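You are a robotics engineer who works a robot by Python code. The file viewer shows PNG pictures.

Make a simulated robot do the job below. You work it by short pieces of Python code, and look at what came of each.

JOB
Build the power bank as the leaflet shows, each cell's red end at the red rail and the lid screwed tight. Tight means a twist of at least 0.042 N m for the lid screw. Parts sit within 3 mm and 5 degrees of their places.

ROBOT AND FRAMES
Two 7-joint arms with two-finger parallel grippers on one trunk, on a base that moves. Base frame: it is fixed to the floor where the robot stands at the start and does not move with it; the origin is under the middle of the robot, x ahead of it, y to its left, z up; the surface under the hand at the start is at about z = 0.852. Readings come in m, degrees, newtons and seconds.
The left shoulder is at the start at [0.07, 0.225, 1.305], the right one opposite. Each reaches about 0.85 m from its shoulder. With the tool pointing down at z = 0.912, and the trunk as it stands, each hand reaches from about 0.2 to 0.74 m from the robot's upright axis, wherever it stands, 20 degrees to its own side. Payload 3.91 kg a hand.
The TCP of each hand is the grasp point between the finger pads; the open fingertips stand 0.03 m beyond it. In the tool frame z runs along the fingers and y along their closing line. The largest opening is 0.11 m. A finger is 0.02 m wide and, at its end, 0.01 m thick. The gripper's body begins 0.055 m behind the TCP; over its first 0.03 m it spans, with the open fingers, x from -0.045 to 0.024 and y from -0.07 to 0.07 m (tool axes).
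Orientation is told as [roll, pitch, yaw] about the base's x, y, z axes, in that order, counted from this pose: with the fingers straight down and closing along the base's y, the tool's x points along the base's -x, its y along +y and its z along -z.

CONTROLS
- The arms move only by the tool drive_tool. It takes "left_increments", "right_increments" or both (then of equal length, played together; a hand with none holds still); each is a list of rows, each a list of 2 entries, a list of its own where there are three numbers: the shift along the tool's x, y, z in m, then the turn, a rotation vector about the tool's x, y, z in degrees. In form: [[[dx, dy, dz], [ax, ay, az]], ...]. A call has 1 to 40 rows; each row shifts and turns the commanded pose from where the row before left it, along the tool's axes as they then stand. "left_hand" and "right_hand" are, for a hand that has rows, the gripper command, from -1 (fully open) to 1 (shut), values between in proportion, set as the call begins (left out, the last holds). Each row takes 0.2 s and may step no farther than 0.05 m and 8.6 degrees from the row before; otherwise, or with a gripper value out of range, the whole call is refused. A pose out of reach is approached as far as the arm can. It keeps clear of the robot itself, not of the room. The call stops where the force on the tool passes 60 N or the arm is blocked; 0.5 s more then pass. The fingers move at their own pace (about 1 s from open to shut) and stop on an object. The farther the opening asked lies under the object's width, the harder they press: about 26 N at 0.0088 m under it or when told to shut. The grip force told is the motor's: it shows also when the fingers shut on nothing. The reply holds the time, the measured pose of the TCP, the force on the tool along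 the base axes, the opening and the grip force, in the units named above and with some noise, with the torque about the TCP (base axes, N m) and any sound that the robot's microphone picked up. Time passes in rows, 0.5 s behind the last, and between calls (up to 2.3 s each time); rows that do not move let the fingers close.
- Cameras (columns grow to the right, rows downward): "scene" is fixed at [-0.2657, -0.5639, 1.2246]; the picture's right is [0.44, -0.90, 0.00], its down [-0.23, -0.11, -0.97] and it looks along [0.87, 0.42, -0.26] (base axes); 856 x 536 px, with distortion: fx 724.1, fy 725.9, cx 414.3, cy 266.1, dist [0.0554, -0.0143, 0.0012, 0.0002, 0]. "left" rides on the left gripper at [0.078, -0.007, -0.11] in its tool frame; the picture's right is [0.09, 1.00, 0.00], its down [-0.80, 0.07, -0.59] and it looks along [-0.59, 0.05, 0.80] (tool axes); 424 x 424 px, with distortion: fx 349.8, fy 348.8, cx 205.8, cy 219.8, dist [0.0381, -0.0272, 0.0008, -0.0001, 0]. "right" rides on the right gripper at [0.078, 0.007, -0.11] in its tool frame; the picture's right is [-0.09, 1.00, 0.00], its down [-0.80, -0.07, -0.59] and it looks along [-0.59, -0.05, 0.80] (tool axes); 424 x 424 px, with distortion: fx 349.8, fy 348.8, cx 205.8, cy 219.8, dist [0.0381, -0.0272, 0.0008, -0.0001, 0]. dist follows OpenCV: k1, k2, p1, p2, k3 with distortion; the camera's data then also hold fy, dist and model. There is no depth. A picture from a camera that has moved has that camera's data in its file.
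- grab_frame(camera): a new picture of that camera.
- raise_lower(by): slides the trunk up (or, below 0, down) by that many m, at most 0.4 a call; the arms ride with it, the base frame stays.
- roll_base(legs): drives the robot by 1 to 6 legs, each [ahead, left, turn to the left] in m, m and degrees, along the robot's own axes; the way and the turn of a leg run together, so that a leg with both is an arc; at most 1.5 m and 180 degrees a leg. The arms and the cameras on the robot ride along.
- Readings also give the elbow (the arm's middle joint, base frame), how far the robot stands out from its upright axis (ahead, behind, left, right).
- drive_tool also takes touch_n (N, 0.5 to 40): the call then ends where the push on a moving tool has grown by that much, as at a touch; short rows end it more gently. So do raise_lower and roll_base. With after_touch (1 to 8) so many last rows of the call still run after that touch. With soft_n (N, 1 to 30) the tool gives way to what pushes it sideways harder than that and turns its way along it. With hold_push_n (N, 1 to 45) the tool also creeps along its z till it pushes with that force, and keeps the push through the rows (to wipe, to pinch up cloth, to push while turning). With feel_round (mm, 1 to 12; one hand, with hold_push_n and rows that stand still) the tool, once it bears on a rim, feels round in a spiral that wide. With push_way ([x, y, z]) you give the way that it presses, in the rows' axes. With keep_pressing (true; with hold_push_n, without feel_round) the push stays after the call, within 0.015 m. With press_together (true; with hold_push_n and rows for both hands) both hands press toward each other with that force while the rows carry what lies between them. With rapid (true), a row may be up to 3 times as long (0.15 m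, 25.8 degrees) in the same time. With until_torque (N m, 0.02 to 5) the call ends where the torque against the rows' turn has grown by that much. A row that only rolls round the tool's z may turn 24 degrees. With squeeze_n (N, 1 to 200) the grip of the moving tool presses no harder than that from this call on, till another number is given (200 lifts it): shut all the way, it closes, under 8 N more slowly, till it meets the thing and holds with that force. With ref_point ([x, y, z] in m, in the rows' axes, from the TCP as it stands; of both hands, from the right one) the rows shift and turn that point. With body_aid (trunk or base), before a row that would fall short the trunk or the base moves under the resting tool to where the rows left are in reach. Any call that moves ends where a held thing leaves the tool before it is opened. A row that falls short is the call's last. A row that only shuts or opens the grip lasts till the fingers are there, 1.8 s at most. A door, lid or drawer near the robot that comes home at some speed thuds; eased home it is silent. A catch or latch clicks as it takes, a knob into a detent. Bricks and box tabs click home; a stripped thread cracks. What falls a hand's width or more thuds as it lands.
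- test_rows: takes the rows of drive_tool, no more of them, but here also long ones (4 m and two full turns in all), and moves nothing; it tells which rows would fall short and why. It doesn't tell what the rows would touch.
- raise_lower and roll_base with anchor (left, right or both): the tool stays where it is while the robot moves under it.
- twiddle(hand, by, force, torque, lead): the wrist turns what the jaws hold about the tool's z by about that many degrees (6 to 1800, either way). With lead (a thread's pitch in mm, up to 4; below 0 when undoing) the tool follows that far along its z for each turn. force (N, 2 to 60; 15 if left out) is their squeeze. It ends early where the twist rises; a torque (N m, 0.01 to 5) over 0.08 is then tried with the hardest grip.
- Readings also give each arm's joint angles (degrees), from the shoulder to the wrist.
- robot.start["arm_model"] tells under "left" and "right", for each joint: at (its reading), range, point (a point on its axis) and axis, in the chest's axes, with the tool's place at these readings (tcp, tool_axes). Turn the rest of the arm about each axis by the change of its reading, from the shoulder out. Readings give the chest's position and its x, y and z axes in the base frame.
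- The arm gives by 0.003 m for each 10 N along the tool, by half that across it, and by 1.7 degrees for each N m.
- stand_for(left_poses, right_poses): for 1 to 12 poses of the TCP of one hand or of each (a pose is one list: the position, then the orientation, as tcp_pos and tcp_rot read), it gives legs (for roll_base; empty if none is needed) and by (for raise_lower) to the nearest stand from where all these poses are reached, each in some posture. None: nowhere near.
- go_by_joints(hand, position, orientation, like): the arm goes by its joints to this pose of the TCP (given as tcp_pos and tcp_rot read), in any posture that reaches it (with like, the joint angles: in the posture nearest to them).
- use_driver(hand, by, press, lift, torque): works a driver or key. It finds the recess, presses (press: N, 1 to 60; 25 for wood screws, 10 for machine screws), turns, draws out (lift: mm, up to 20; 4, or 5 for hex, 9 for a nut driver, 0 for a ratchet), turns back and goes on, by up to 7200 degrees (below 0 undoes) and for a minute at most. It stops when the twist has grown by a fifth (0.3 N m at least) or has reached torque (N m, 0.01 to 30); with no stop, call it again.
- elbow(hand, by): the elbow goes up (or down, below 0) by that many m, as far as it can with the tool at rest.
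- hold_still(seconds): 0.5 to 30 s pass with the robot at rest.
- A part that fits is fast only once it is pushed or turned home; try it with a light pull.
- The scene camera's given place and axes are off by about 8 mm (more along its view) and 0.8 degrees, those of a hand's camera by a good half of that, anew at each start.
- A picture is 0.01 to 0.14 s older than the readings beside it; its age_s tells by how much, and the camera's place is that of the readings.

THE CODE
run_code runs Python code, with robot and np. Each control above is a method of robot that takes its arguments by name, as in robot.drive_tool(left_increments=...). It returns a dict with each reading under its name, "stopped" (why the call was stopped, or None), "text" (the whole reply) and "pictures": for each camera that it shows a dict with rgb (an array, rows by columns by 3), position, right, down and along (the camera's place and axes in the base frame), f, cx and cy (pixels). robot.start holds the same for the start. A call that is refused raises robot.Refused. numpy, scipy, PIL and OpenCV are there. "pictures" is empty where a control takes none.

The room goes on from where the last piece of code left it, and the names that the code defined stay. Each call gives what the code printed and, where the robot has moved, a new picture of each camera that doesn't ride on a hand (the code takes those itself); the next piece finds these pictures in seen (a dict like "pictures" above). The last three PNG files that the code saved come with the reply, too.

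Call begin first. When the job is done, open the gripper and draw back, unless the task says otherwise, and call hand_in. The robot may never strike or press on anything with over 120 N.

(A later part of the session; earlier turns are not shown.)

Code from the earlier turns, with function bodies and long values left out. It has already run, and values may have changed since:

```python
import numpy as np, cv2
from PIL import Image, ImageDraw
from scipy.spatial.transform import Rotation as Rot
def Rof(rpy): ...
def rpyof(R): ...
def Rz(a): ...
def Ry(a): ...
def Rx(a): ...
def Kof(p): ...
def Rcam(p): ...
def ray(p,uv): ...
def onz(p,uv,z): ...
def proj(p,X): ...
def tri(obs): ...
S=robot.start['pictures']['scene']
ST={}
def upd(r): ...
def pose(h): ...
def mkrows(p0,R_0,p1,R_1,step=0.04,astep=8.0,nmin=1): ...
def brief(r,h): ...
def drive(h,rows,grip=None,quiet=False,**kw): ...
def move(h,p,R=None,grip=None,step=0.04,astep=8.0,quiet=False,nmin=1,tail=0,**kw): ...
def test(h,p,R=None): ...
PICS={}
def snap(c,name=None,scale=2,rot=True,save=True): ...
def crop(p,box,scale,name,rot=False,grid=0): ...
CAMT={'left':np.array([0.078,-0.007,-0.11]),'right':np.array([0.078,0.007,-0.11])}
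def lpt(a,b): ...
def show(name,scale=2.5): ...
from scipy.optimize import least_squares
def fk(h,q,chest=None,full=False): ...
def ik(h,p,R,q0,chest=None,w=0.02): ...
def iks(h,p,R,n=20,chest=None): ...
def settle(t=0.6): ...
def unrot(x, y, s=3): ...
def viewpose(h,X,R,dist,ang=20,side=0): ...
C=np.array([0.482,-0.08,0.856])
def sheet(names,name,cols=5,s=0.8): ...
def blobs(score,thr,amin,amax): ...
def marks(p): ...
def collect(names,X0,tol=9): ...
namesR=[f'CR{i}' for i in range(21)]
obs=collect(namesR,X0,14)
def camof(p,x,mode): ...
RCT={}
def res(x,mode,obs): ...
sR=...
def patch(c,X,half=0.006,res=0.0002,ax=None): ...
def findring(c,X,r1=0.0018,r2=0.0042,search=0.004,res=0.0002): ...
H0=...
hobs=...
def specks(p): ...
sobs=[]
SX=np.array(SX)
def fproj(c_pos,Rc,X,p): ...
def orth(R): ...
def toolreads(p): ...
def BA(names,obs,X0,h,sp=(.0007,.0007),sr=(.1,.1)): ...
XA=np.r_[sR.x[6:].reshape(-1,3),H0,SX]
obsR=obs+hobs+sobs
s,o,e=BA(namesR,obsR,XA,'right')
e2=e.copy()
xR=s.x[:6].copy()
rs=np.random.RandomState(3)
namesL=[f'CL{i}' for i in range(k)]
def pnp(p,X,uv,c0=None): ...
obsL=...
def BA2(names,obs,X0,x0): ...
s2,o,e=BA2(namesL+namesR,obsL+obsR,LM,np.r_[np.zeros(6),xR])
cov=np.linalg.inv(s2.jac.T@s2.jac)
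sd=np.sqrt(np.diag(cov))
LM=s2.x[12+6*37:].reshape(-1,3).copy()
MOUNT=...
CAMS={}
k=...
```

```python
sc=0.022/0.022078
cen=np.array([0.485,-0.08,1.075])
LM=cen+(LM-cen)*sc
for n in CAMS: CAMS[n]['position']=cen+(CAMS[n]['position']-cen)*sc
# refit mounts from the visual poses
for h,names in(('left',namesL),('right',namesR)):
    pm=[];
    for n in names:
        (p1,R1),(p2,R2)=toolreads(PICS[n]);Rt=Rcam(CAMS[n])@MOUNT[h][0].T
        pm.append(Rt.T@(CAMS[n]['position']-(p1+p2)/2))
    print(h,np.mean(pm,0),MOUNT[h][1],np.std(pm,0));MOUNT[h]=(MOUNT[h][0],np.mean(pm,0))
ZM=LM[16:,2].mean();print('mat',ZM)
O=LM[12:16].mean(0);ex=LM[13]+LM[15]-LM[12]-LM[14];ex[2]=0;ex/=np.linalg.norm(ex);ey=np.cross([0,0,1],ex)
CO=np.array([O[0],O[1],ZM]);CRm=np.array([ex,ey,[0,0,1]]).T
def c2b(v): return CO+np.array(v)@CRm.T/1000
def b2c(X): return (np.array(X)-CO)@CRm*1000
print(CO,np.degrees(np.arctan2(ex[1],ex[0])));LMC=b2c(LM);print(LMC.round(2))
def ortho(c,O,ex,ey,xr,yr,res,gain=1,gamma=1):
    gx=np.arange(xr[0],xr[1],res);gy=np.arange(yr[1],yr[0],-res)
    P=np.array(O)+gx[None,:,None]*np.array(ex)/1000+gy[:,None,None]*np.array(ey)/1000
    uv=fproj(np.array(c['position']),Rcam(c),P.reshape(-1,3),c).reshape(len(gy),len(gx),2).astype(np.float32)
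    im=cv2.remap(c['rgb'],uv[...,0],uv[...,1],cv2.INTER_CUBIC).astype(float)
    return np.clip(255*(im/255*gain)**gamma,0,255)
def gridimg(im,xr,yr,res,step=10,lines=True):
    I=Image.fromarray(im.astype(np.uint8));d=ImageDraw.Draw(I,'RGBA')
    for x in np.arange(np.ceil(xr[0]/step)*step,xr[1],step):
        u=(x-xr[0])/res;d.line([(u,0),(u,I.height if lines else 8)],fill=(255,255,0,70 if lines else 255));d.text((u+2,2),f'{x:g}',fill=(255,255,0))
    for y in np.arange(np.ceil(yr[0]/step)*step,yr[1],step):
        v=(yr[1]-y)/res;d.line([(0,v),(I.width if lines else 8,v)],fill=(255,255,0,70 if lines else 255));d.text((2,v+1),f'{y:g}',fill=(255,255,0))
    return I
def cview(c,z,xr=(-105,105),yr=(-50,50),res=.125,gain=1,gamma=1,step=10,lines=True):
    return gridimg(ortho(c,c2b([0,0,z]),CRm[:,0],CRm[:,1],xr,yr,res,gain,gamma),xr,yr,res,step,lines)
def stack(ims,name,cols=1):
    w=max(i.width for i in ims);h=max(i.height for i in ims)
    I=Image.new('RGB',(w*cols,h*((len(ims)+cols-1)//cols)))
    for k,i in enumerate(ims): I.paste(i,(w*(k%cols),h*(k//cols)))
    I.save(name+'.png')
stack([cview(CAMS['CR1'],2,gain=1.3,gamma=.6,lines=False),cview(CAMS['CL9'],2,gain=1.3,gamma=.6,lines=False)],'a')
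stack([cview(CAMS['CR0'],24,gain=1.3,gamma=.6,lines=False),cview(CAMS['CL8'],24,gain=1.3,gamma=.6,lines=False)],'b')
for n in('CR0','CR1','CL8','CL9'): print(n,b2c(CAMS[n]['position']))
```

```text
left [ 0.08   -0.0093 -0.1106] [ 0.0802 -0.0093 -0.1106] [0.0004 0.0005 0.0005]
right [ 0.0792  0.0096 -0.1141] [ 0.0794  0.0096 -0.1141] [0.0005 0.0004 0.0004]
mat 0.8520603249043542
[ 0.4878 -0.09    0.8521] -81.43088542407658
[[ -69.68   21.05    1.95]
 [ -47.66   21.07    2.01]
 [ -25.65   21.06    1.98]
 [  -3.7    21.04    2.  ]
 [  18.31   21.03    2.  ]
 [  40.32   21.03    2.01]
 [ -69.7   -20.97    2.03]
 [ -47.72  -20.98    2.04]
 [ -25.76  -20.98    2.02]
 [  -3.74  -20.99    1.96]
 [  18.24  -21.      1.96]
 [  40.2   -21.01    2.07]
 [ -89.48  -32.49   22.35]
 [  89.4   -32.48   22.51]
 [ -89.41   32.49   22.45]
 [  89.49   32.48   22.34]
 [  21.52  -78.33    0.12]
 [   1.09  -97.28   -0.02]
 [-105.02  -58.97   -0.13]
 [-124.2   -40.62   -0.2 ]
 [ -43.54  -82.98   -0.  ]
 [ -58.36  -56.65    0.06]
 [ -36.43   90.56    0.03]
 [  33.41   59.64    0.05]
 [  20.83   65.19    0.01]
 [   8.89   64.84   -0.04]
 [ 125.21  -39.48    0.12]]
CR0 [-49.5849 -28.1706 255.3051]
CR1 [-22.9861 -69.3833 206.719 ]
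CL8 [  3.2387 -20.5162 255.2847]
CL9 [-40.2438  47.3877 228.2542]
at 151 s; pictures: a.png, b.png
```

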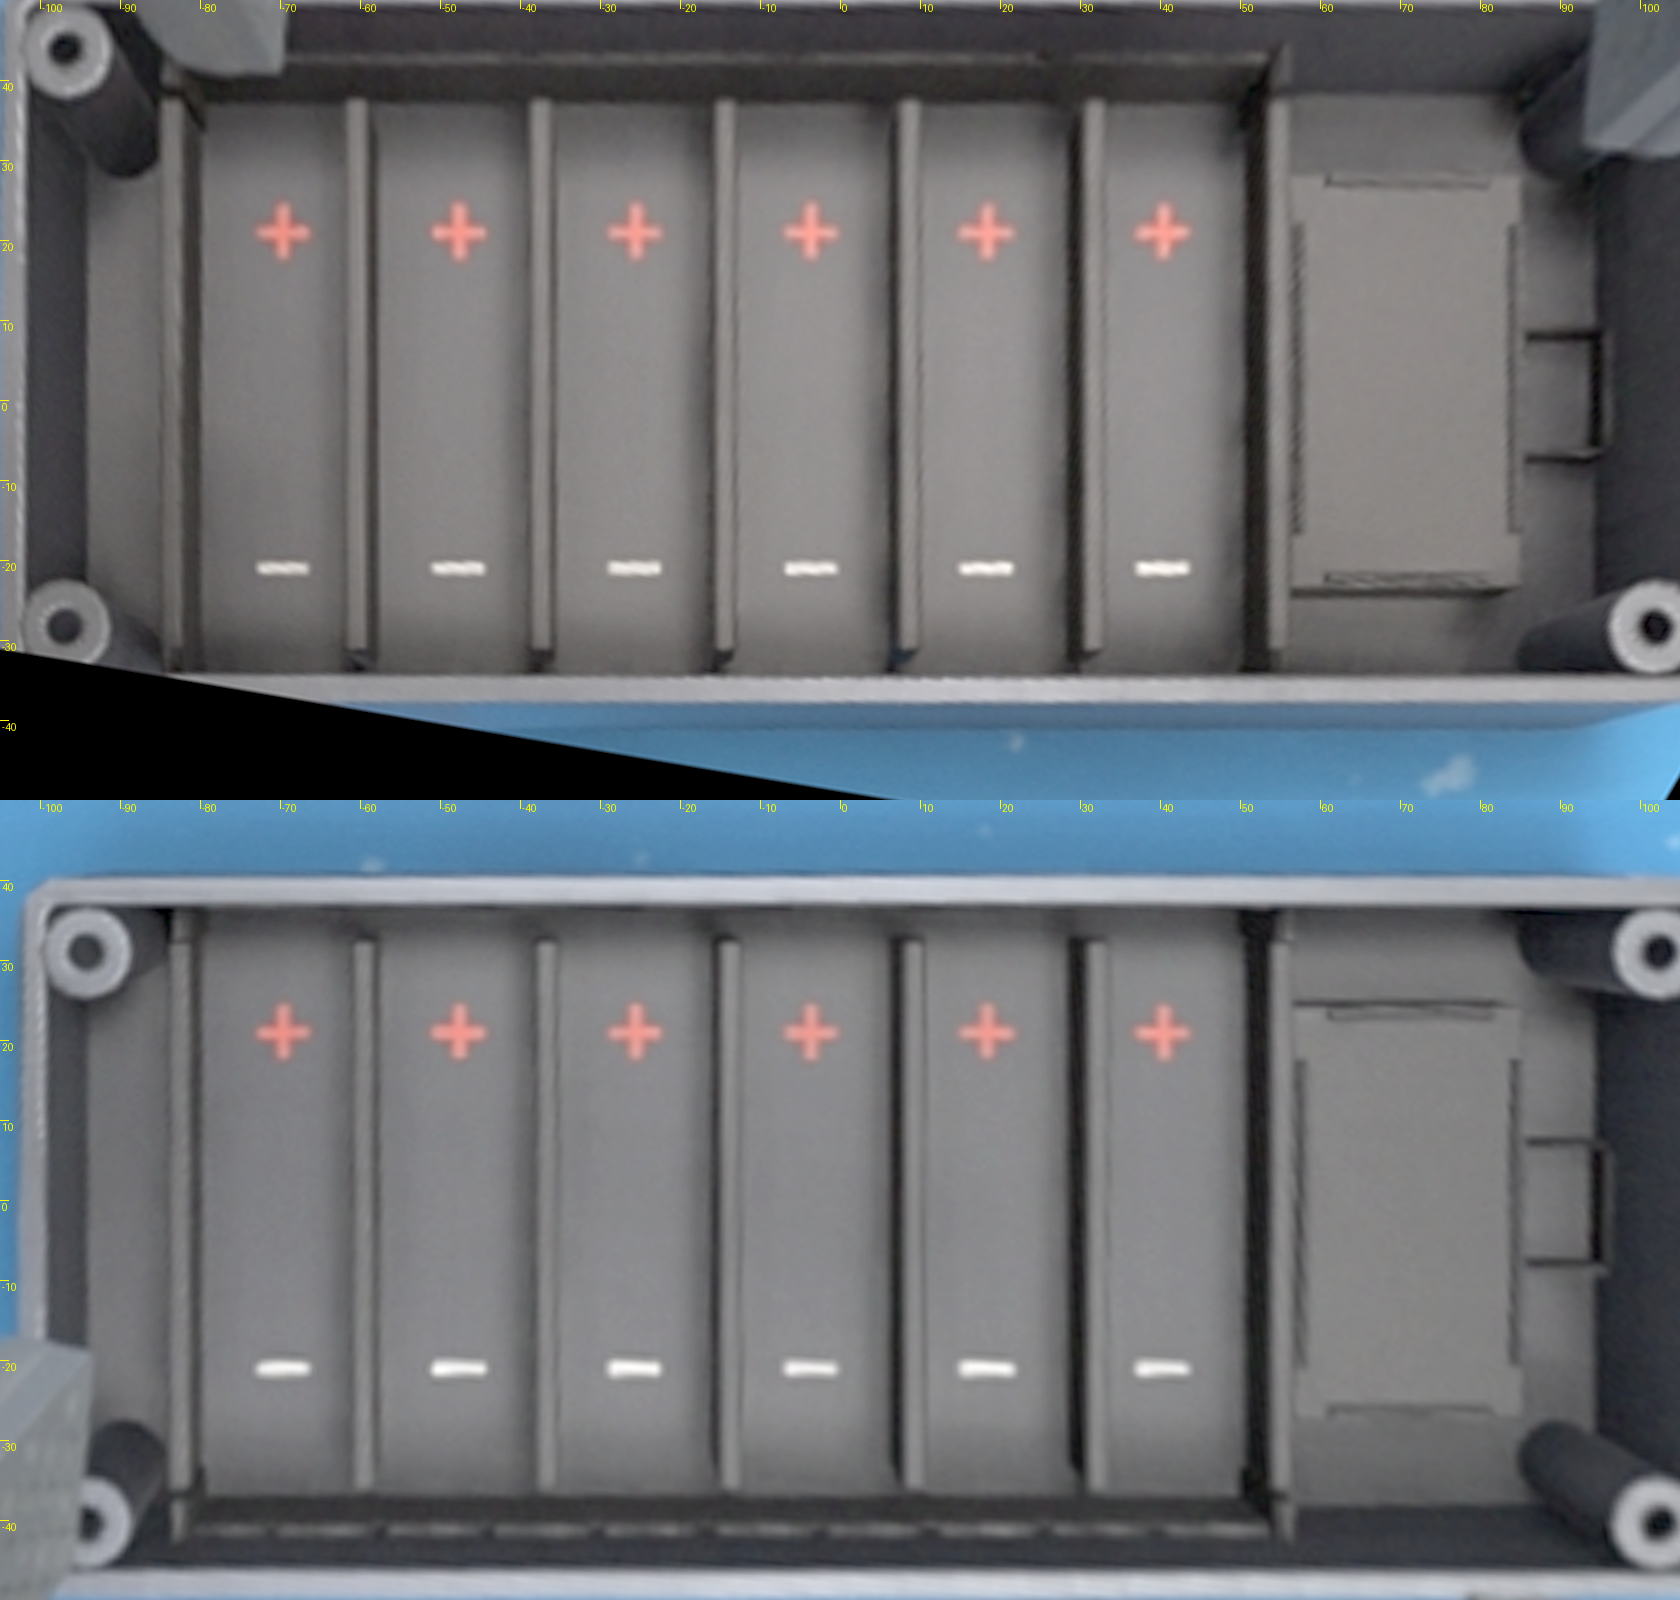

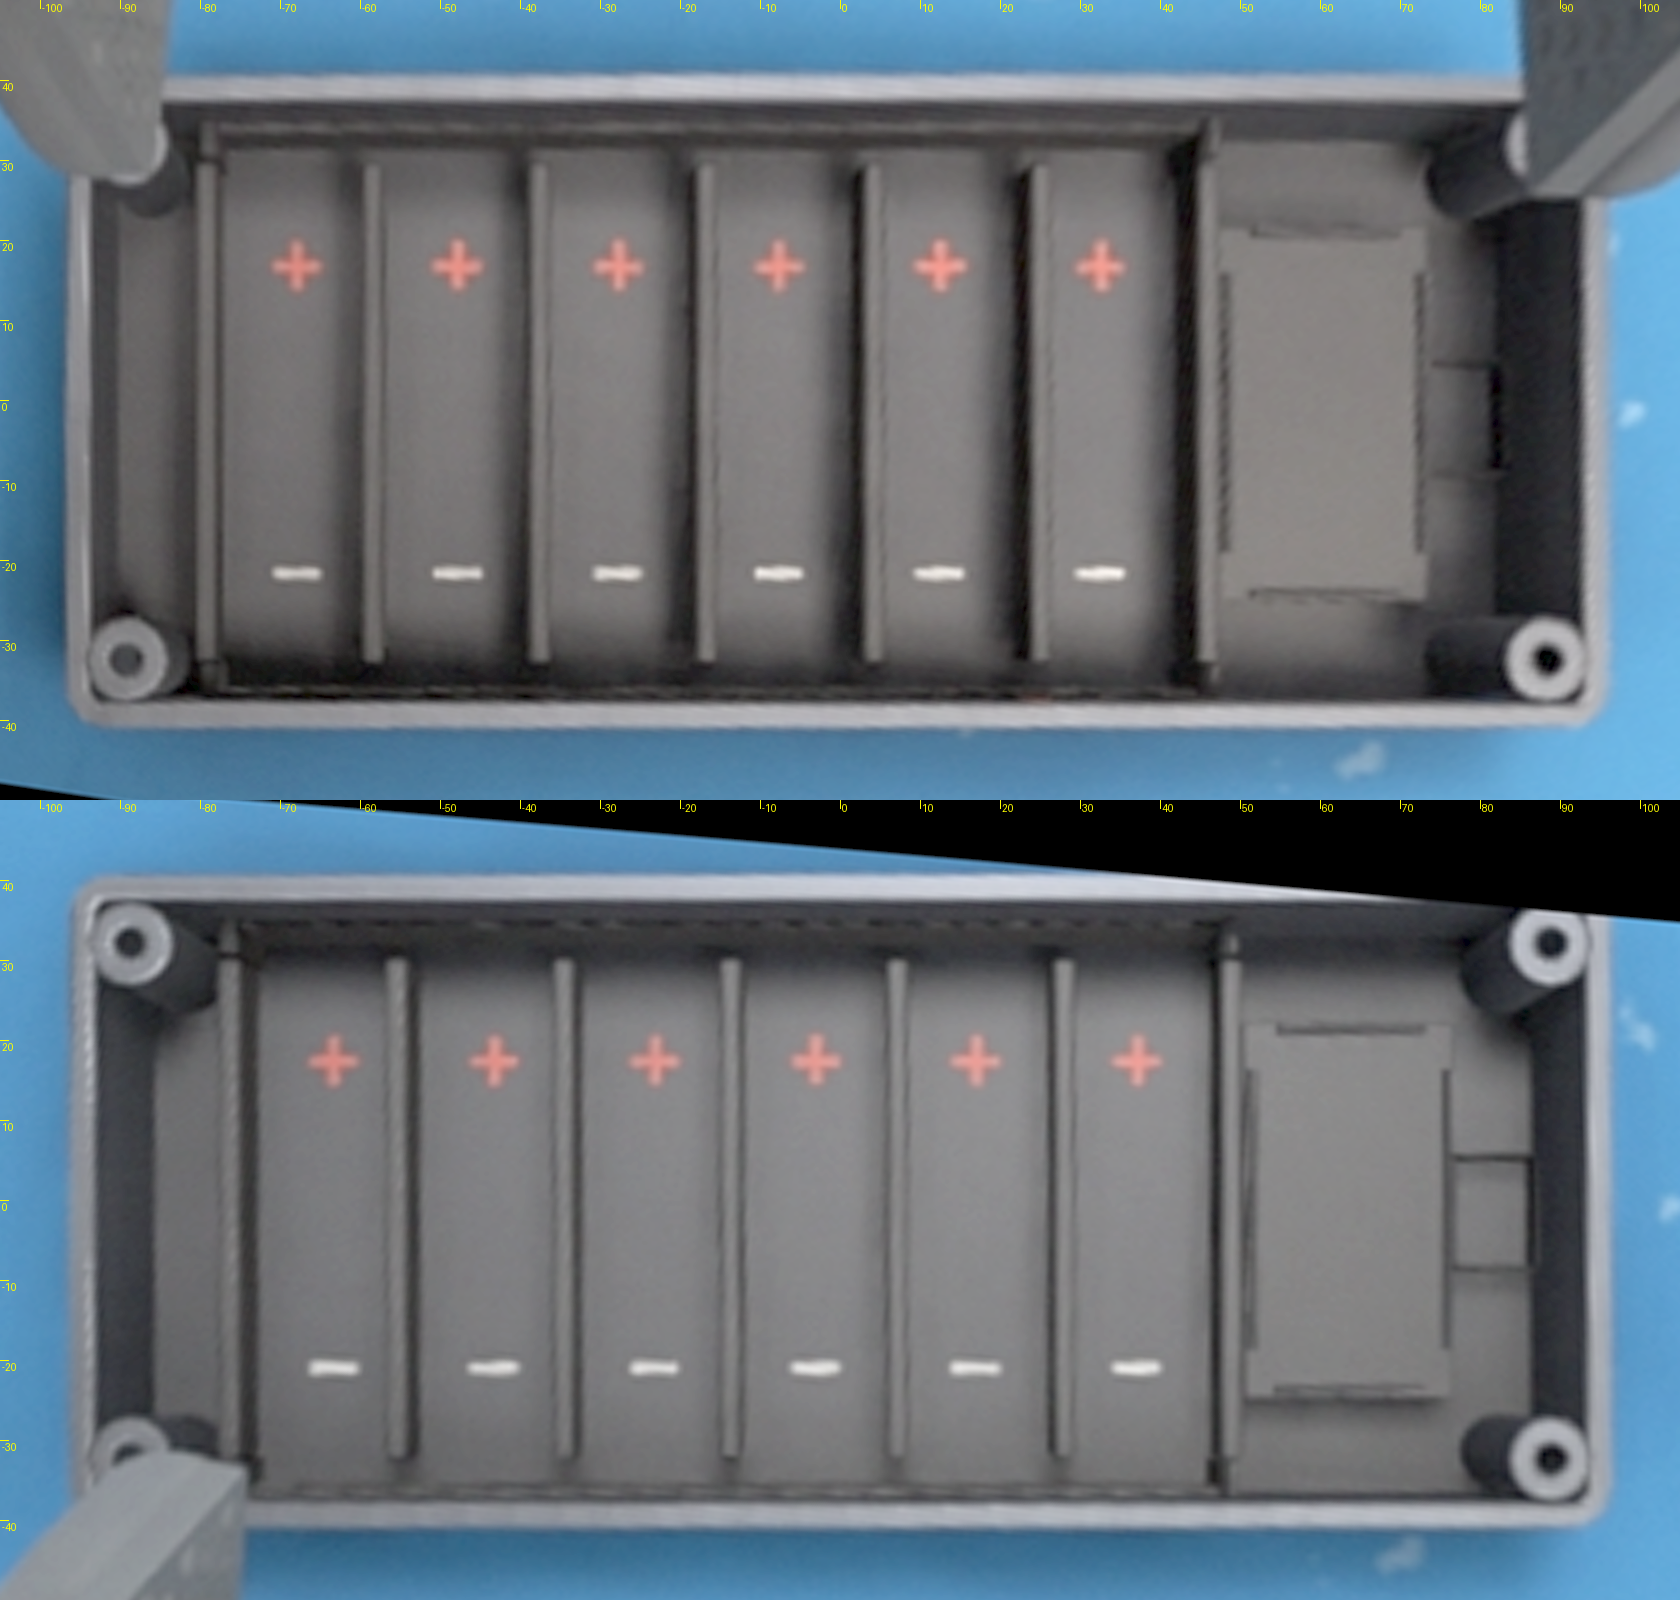

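```python
def fuse(p):
    (p1,R1),(p2,R2)=toolreads(p);Rm,pm=MOUNT[p['cam']]
    Rt=Rot.from_matrix([R1,R2]).mean(weights=[.4,.6]).as_matrix();P=(p1+p2)/2
    q=dict(p);q['position']=P+Rt@pm;q['right'],q['down'],q['along']=(Rt@Rm).T
    return q
def toolof(c):
    Rm,pm=MOUNT[c['cam']];Rt=Rcam(c)@Rm.T;return c['position']-Rt@pm,Rt
def look(h,name,t=.8,sh=0):
    settle(t);p=snap(h,name,save=False);CAMS[name]=fuse(p)
    if sh: show(name,sh)
    return CAMS[name]
move('left',[0.52,0.10,1.05],Rof([0,0,-150]),step=.03,quiet=True)
for p,rp in [([0.70,0.33,1.08],[0,0,-30]),([0.72,0.33,1.0],[0,0,-30]),([0.72,0.42,1.0],[0,0,-30]),([0.75,0.42,.9],[0,0,-30]),([0.78,0.24,.89],[0,0,-30])]:
    print(p,test('left',p,Rof(rp)))
move('left',[0.70,0.33,1.08],Rof([0,0,-20]),step=.03)
look('left','T0',sh=3)
```

```text
[0.7, 0.33, 1.08] left hand would fall short: row 14, 15, 16 (row 14: joint 3 at its end (1 is at the shoulder); short by 0.007 m and 2.0 degrees; another posture of the arm reaches the last pose; with body_aid the robot looks for a place from which the rows are in reach)
[0.72, 0.33, 1.0] left hand would fall short: row 13, 14, 15, 16 (row 13: joint 3 at its end (1 is at the shoulder); short by 0.008 m and 3.0 degrees; the last pose is in reach with the trunk moved by -0.1 m; with body_aid the robot looks for a place from which the rows are in reach)
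[0.72, 0.42, 1.0] left hand would fall short: row 13, 14, 15, 16 (row 13: joint 3 at its end (1 is at the shoulder); short by 0.024 m and 8.0 degrees; no clear posture reaches the last pose from here; it does with the base 0.1 m ahead and 0.0 to the left; it does with the tool turned by [8.0, -29.0, 0.0] degrees about the base axes; with body_aid the robot looks for a place from which the rows are in reach)
[0.75, 0.42, 0.9] left hand would fall short: row 11, 12, 13, 14, 15, 16 (row 11: joint 3 at its end (1 is at the shoulder); short by 0.017 m and 5.0 degrees; no clear posture reaches the last pose from here; it does with the base 0.2 m ahead and 0.0 to the left; with body_aid the robot looks for a place from which the rows are in reach)
[0.78, 0.24, 0.89] left hand would fall short: row 10, 11, 12, 13, 14, 15, 16 (row 10: joint 3 at its end (1 is at the shoulder); short by 0.014 m and 5.0 degrees; no clear posture reaches the last pose from here; it does with the base 0.2 m ahead and 0.0 to the left; with body_aid the robot looks for a place from which the rows are in reach)
left p=[0.674  0.2996 1.0756] rot=[0.1, -0.2, -37.5] F=[-0.2, 0.1, -0.5] T=[-0.02, -0.01, 0.01] open=0.1097 gf=0.1 j=[99.9, 10.2, -142.7, 26.7, -72.2, 49.4, 72.7]
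at 160 s; pictures: scene, T0.png
```

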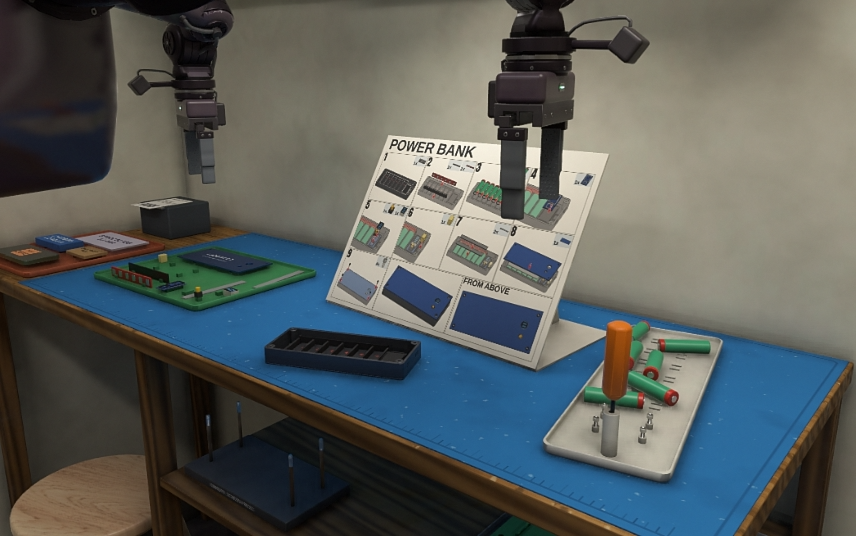

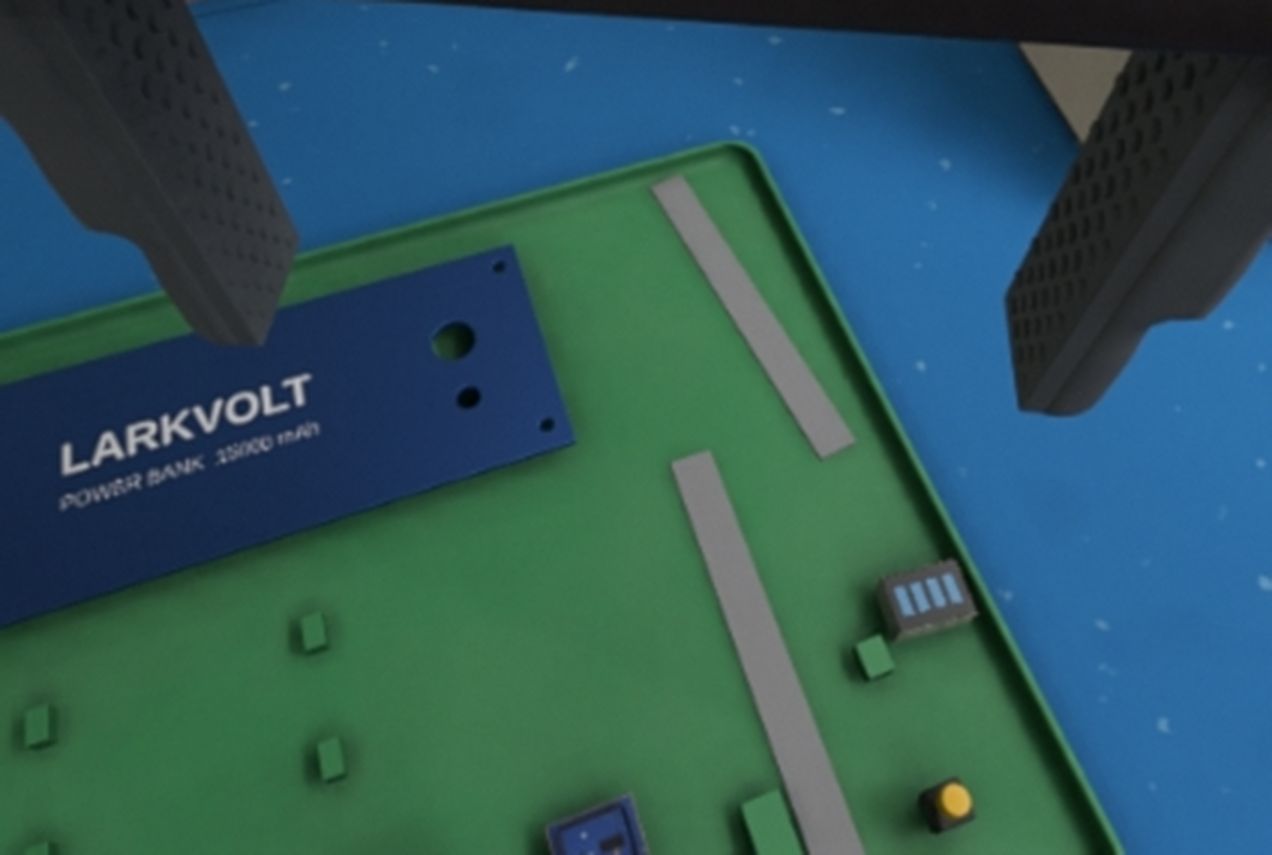

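```python
def go(h,p,R=None,**kw):
    t=test(h,p,R)
    if 'every' not in t: raise RuntimeError(t)
    return move(h,p,R,**kw)
move('left',[0.55,0.3,1.1],Rof([0,0,-90]),step=.03)
go('left',[0.42,0.3,1.12],Rof([0,0,-190]),step=.03)
look('left','F0',sh=3)
go('left',[0.42,0.2,1.12],Rof([0,0,-270]),step=.03)
look('left','F1',sh=3)
print(onz(S,[(10,520),(100,456),(150,460)],.46))
```

```text
left p=[0.551  0.2984 1.0999] rot=[0.0, -0.1, -89.8] F=[0.4, 0.3, 0.0] T=[-0.02, 0.01, 0.02] open=0.1097 gf=0.1 j=[119.7, 40.6, -130.1, 84.5, -72.2, 23.8, 40.0]
left p=[0.4176 0.3006 1.1199] rot=[0.2, -0.1, 169.9] F=[-0.5, 0.1, -0.8] T=[0.01, 0.03, 0.01] open=0.1097 gf=0.0 j=[139.8, 58.7, -139.0, 117.9, -75.3, 18.9, -49.1]
left p=[0.4188 0.2    1.1202] rot=[0.3, -0.1, 89.7] F=[-1.6, -0.3, -0.7] T=[0.02, -0.02, -0.01] open=0.1097 gf=0.0 j=[132.7, 43.9, -129.1, 120.3, -69.2, 21.9, -110.2]
[[0.4466 0.5734 0.46  ]
 [0.6683 0.6096 0.46  ]
 [0.6994 0.505  0.46  ]]
at 170 s; pictures: scene, F0.png, F1.png
```

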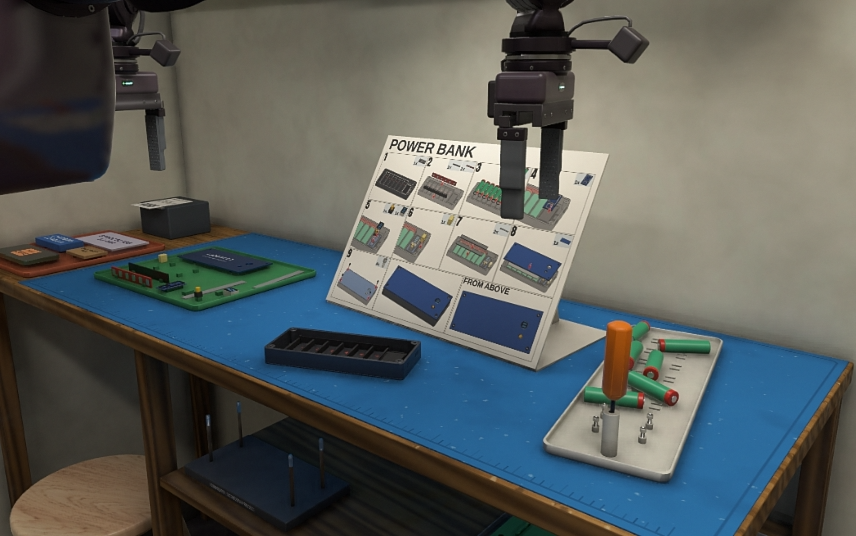

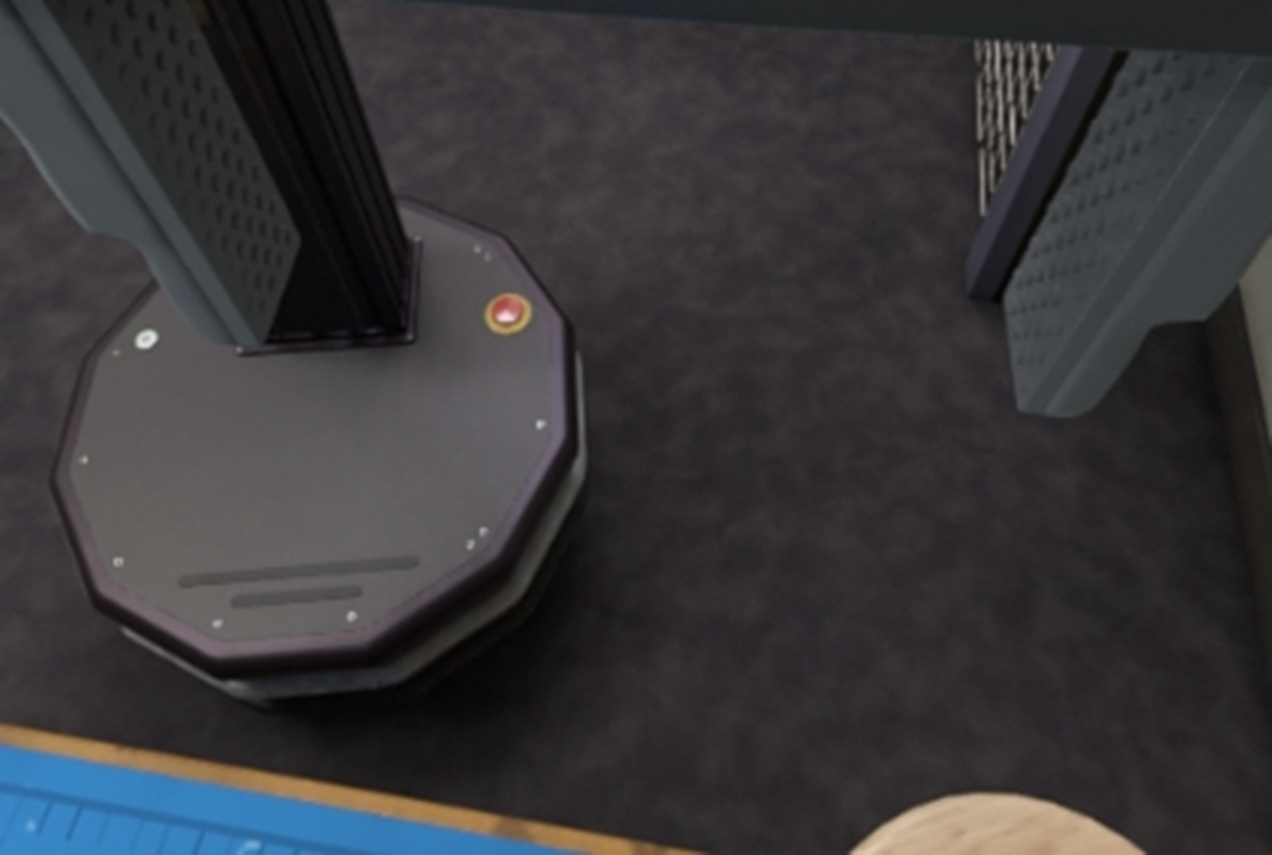

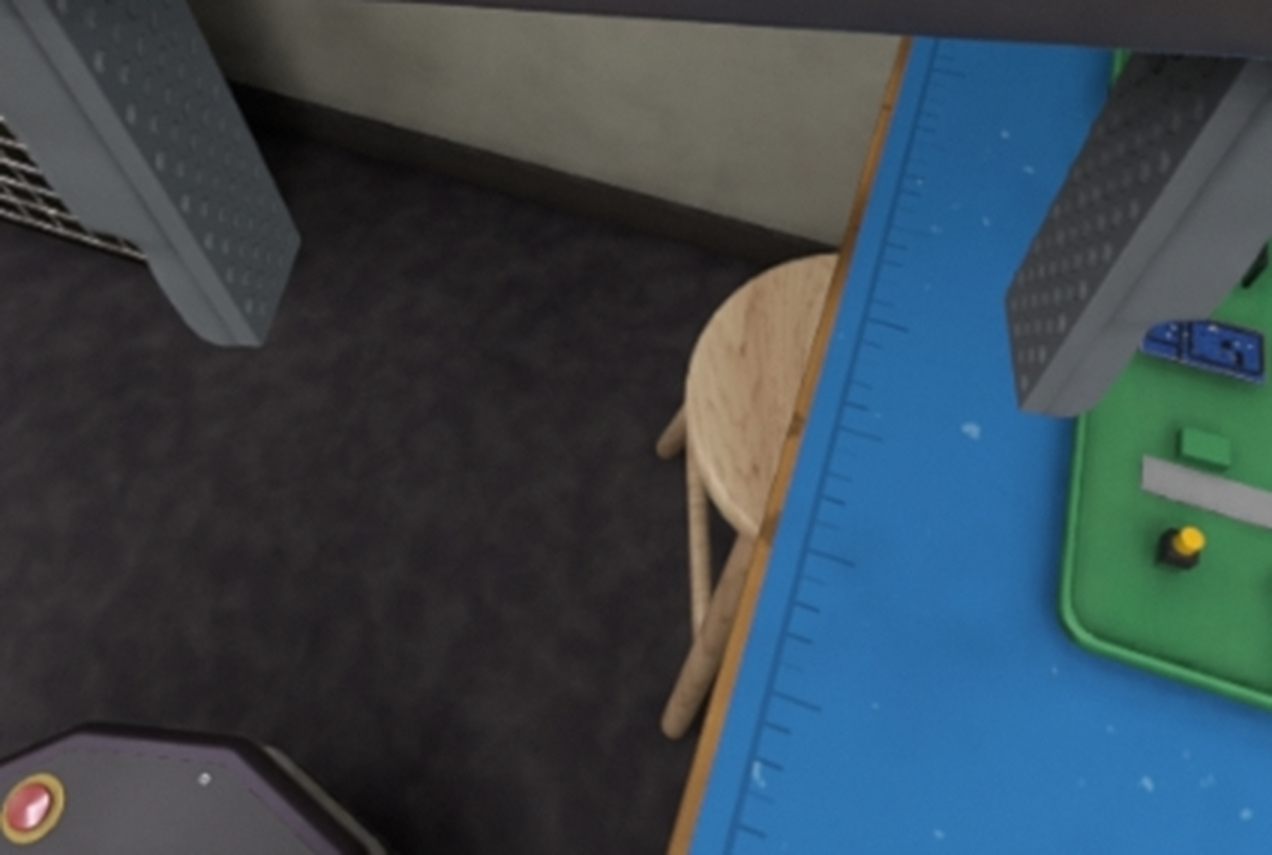

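```python
c=CAMS['F1']
print('stool feet',onz(c,[unrot(672,735),unrot(663,455)],0.0))
print('stool seat',onz(c,[unrot(686,400),unrot(755,535),unrot(830,255)],0.46))
print('edge',onz(c,[unrot(668,853),unrot(902,38)],0.85))
print('wall',onz(c,[unrot(300,150),unrot(740,265)],0.0))
c=CAMS['F0'];print('edge',onz(c,[unrot(0,724),unrot(700,852)],0.85),'post',onz(c,unrot(985,298),0))
print('base',onz(c,[unrot(225,675),unrot(380,665),unrot(575,445),unrot(50,480)],.3))
print('leaflet stand',onz(CAMS['T0'],[unrot(1020,45),unrot(1080,140)],.853))
T=CAMS['T0']
print('tray corner',onz(T,unrot(745,142),.86),onz(CAMS['F1'],unrot(1065,635),.86))
```

```text
stool feet [[0.4258 0.3296 0.    ]
 [0.39   0.6367 0.    ]]
stool seat [[0.4186 0.4914 0.46  ]
 [0.4769 0.3883 0.46  ]
 [0.5343 0.6415 0.46  ]]
edge [[0.4288 0.1526 0.85  ]
 [0.518  0.5141 0.85  ]]
wall [[-0.197   1.0717  0.    ]
 [ 0.4729  0.9244  0.    ]]
edge [[0.4144 0.0909 0.85  ]
 [0.4679 0.3135 0.85  ]] post [-0.2079  0.8047  0.    ]
base [[ 0.2686 -0.0359  0.3   ]
 [ 0.2714  0.0894  0.3   ]
 [ 0.0926  0.2555  0.3   ]
 [ 0.0873 -0.2216  0.3   ]]
leaflet stand [[0.799  0.027  0.853 ]
 [0.7457 0.045  0.853 ]]
tray corner [0.8136 0.1656 0.86  ] [0.5553 0.2255 0.86  ]
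at 170 s; pictures: none, as the robot has not moved
```

```python
def chest(x,y,hd,z): return (np.array([x,y,z])+Rz(hd)@np.array([.009,0,0]),Rz(hd))
def evalstand(h,st,pts):
    out=[]
    for p in pts:
        q,e,m=ik(h,np.array(p),Rof([0,0,st[2]+(-150 if h=='left' else 150)]),[100,25,-120,80,-65,15,0],chest(*st),w=.2)
        out.append(f'{m:.0f}({q[1]:.0f},{q[3]:.0f})' if e<.1 else 'X')
    return out
pts=[(.81,.35,.885),(.81,.35,.98),(.76,.19,.885),(.76,.46,.89),(.63,.43,.89),(.6,.25,.89),(.5,-.17,.89),(.47,0,.89),(.5,-.1,1.0)]
for st in[(.085,.05,-25),(.085,.05,-14),(.09,.08,-35),(.10,.12,-30),(.10,.12,-40),(.1,.12,-14)]:
    for z in(1.3,1.2):
        print(st,z,evalstand('left',st+(z,),pts))
```

```text
(0.085, 0.05, -25) 1.3 ['21(43,25)', '11(51,38)', '18(47,58)', '19(61,33)', '25(92,86)', '17(78,104)', '19(2,75)', '20(33,112)', '22(15,102)']
(0.085, 0.05, -25) 1.2 ['11(51,38)', '4(49,42)', '12(50,69)', '7(68,44)', '26(109,96)', '3(83,112)', '21(3,87)', '19(33,123)', '21(16,106)']
(0.085, 0.05, -14) 1.3 ['X', '0(25,22)', '18(23,39)', '10(37,23)', '17(73,79)', '18(59,96)', '9(-14,59)', '21(17,103)', '21(0,91)']
(0.085, 0.05, -14) 1.2 ['0(25,23)', 'X', '15(28,54)', '12(44,32)', '5(78,86)', '11(61,105)', '10(-13,73)', '22(17,113)', '22(1,95)']
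(0.09, 0.08, -35) 1.3 ['19(66,44)', '8(72,54)', '18(63,70)', '20(81,51)', '41(105,96)', '24(91,111)', '20(11,81)', '19(41,116)', '20(24,107)']
(0.09, 0.08, -35) 1.2 ['7(72,54)', '0(69,56)', '9(67,79)', '2(88,56)', '29(118,104)', '22(111,122)', '21(11,91)', '17(41,127)', '20(24,111)']
(0.1, 0.12, -30) 1.3 ['18(57,48)', '10(62,58)', '18(50,67)', '18(75,58)', '34(100,100)', '17(77,110)', '17(-5,64)', '21(25,107)', '21(9,95)']
(0.1, 0.12, -30) 1.2 ['9(62,58)', '2(60,61)', '13(52,77)', '4(81,65)', '31(115,109)', '3(82,119)', '19(-4,76)', '21(25,118)', '22(9,99)']
(0.1, 0.12, -40) 1.3 ['19(75,57)', '5(81,64)', '18(68,76)', '26(91,65)', '35(112,104)', '28(96,116)', '20(11,78)', '19(39,115)', '20(23,105)']
(0.1, 0.12, -40) 1.2 ['4(81,64)', 'X', '7(72,84)', '25(106,76)', '23(124,112)', '17(115,127)', '21(11,88)', '18(39,126)', '19(23,109)']
(0.1, 0.12, -14) 1.3 ['8(20,23)', '14(27,35)', '18(17,41)', '18(45,41)', '17(71,89)', '18(49,98)', 'X', '20(4,93)', '10(-13,76)']
(0.1, 0.12, -14) 1.2 ['14(27,36)', '7(26,41)', '16(21,56)', '11(50,54)', '6(74,97)', '14(50,108)', 'X', '23(4,104)', '11(-12,81)']
at 170 s; pictures: none, as the robot has not moved
```

```python
go('left',[0.45,0.2,1.1],Rof([0,0,-150]),step=.03)
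r=upd(robot.roll_base(legs=[[0.093,0.078,0],[0,0,-35]]));print(r['text'])
```

```text
left p=[0.4502 0.2005 1.1007] rot=[0.2, 0.1, -149.9] F=[0.7, -0.7, 0.4] T=[-0.02, 0.02, 0.02] open=0.1097 gf=0.0 j=[120.0, 44.7, -119.7, 112.3, -74.6, 16.1, 4.5]
clock: 176.2
left_tcp_pos: [0.5765, -0.0209, 1.0998]
left_tcp_rot: [0.2, 0.0, 174.5]
left_ft_force: [-0.1, -0.2, -0.3]
left_wrist_torque: [-0.01, 0.01, 0.01]
left_opening: 0.1097
left_grip_force: 0.0
left_joint angles: [119.9, 44.6, -119.7, 112.2, -74.6, 16.1, 4.3]
left_elbow: [0.5577, 0.2625, 1.4285]
right_tcp_pos: [0.2261, -0.4608, 1.1214]
right_tcp_rot: [0.1, -0.1, 54.2]
right_ft_force: [-0.1, -0.4, 0.2]
right_wrist_torque: [0.03, 0.0, -0.03]
right_opening: 0.11
right_grip_force: 0.1
right_joint angles: [138.9, 68.0, -136.6, 112.2, -83.6, 15.2, 38.3]
right_elbow: [-0.0637, -0.4231, 1.4102]
trunk travel left (down, up): [-0.82, 0.12]
robot x, y, heading: [0.0909, 0.0766, -35.5]
stands out: [0.541, 0.265, 0.499, 0.575]
chest position: [0.0963, 0.0734, 1.3247]
chest axes: [[0.8145, -0.5802, -0.004], [0.5802, 0.8145, 0.0], [0.0032, -0.0023, 1.0]]
at 176 s; pictures: scene
```

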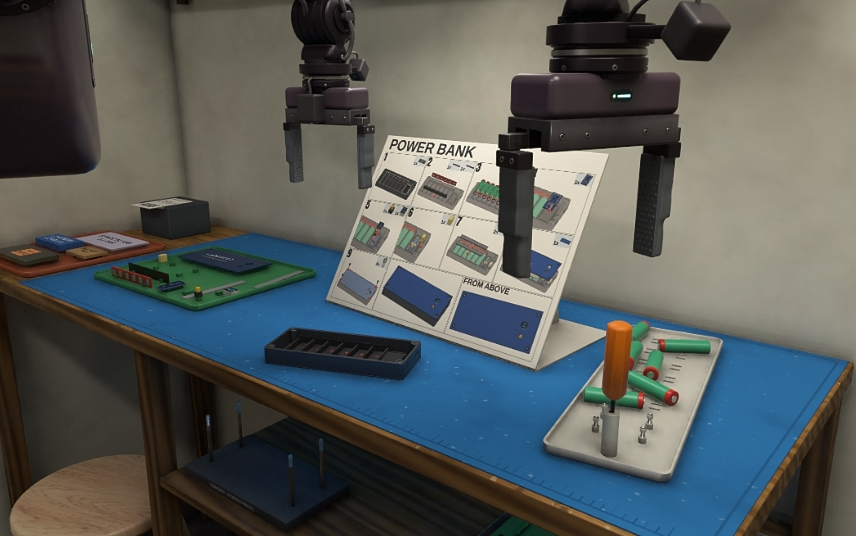

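```python
go('left',[0.6,0.25,1.05],Rof([0,0,-100]),step=.03)
k=1
for X,yaw,d in [((.70,.33,.856),-104,.33),((.70,.33,.856),-14,.33),((.65,.44,.86),-14,.22),((.65,.27,.86),-14,.22),((.76,.22,.86),-14,.24),((.78,.42,.86),-14,.26)]:
    R=Rof([0,0,yaw]);p=viewpose('left',X,R,d,ang=20)
    t=test('left',p,R)
    if 'every' not in t: print(X,t[:200]);continue
    move('left',p,R,step=.03);look('left',f'T{k}');k+=1
for n in('T2','T3','T4'): show(n,3)
```

```text
Traceback (most recent call last):
  File "code28", line 2, in <module>
    go('left',[0.6,0.25,1.05],Rof([0,0,-100]),step=.03)
    ~~^^^^^^^^^^^^^^^^^^^^^^^^^^^^^^^^^^^^^^^^^^^^^^^^^
  File "code24", line 4, in go
    if 'every' not in t: raise RuntimeError(t)
                         ^^^^^^^^^^^^^^^^^^^^^
RuntimeError: left hand would fall short: row 8, 9, 10, 11 (row 8: joint 3, 5 at its end (1 is at the shoulder); short by 0.01 m and 3.0 degrees; another posture of the arm reaches the last pose; with body_aid the robot looks for a place from which the rows are in reach)
at 176 s; pictures: scene
```

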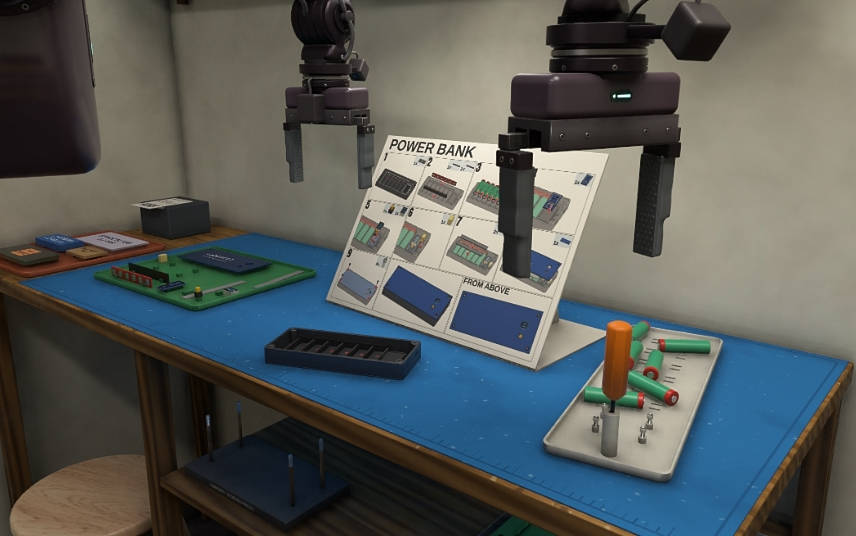

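```python
r=upd(robot.raise_lower(by=0.09))
go('left',[0.54,0.05,1.05],Rof([0,0,-160]),step=.03,quiet=True)
go('left',[0.6,0.25,1.0],Rof([0,0,-100]),step=.03)
k=1
for X,yaw,d in [((.70,.33,.856),-104,.31),((.70,.33,.856),-14,.31),((.65,.44,.86),-14,.22),((.65,.27,.86),-14,.22),((.76,.22,.86),-14,.24),((.78,.42,.86),-14,.24)]:
    R=Rof([0,0,yaw]);p=viewpose('left',X,R,d,ang=20)
    t=test('left',p,R)
    if 'every' not in t: print(X,t[:200]);k+=1;continue
    move('left',p,R,step=.03);look('left',f'T{k}');k+=1
for n in('T2','T3','T4'):
    if n in PICS: show(n,3)
```

```text
left p=[0.6018 0.2517 0.9983] rot=[0.0, -0.3, -100.2] F=[-0.4, -1.2, -0.5] T=[-0.01, -0.02, 0.01] open=0.1097 gf=0.1 j=[93.6, 93.0, -123.2, 111.5, -62.0, -10.5, 41.3]
left p=[0.7148 0.3539 1.0362] rot=[-0.3, 0.2, -104.1] F=[-0.3, -0.2, -0.7] T=[0.02, -0.01, -0.01] open=0.1097 gf=0.1 j=[92.0, 91.0, -113.7, 83.6, -68.5, 2.2, 14.4]
left p=[0.6725 0.3437 1.0371] rot=[0.2, -0.1, -13.7] F=[0.3, 1.0, 0.2] T=[0.0, 0.02, -0.02] open=0.1097 gf=0.1 j=[89.2, 97.8, -109.7, 95.6, -69.5, -2.1, 109.1]
left p=[0.6546 0.4472 0.9583] rot=[-0.3, -0.1, -14.0] F=[-0.1, 0.5, 0.6] T=[0.01, -0.02, -0.01] open=0.1097 gf=0.0 j=[79.7, 98.3, -120.8, 82.0, -49.1, 7.0, 97.2]
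left p=[0.6556 0.2746 0.9552] rot=[-0.1, -0.2, -13.9] F=[-0.4, 0.3, 0.0] T=[-0.01, -0.02, 0.01] open=0.1097 gf=0.0 j=[79.0, 84.7, -115.8, 95.1, -53.1, -4.0, 120.8]
left p=[0.7585 0.2254 0.9732] rot=[0.1, 0.1, -14.0] F=[0.9, 0.2, 0.4] T=[0.04, -0.01, 0.0] open=0.1097 gf=0.1 j=[84.3, 66.0, -117.9, 71.7, -57.5, 7.6, 120.0]
left p=[0.7801 0.4277 0.9746] rot=[0.0, 0.1, -14.0] F=[0.0, 0.8, -0.2] T=[-0.03, 0.02, 0.04] open=0.1097 gf=0.0 j=[77.6, 74.1, -119.7, 48.8, -54.1, 23.2, 94.7]
at 198 s; pictures: scene, T2.png, T3.png, T4.png
```

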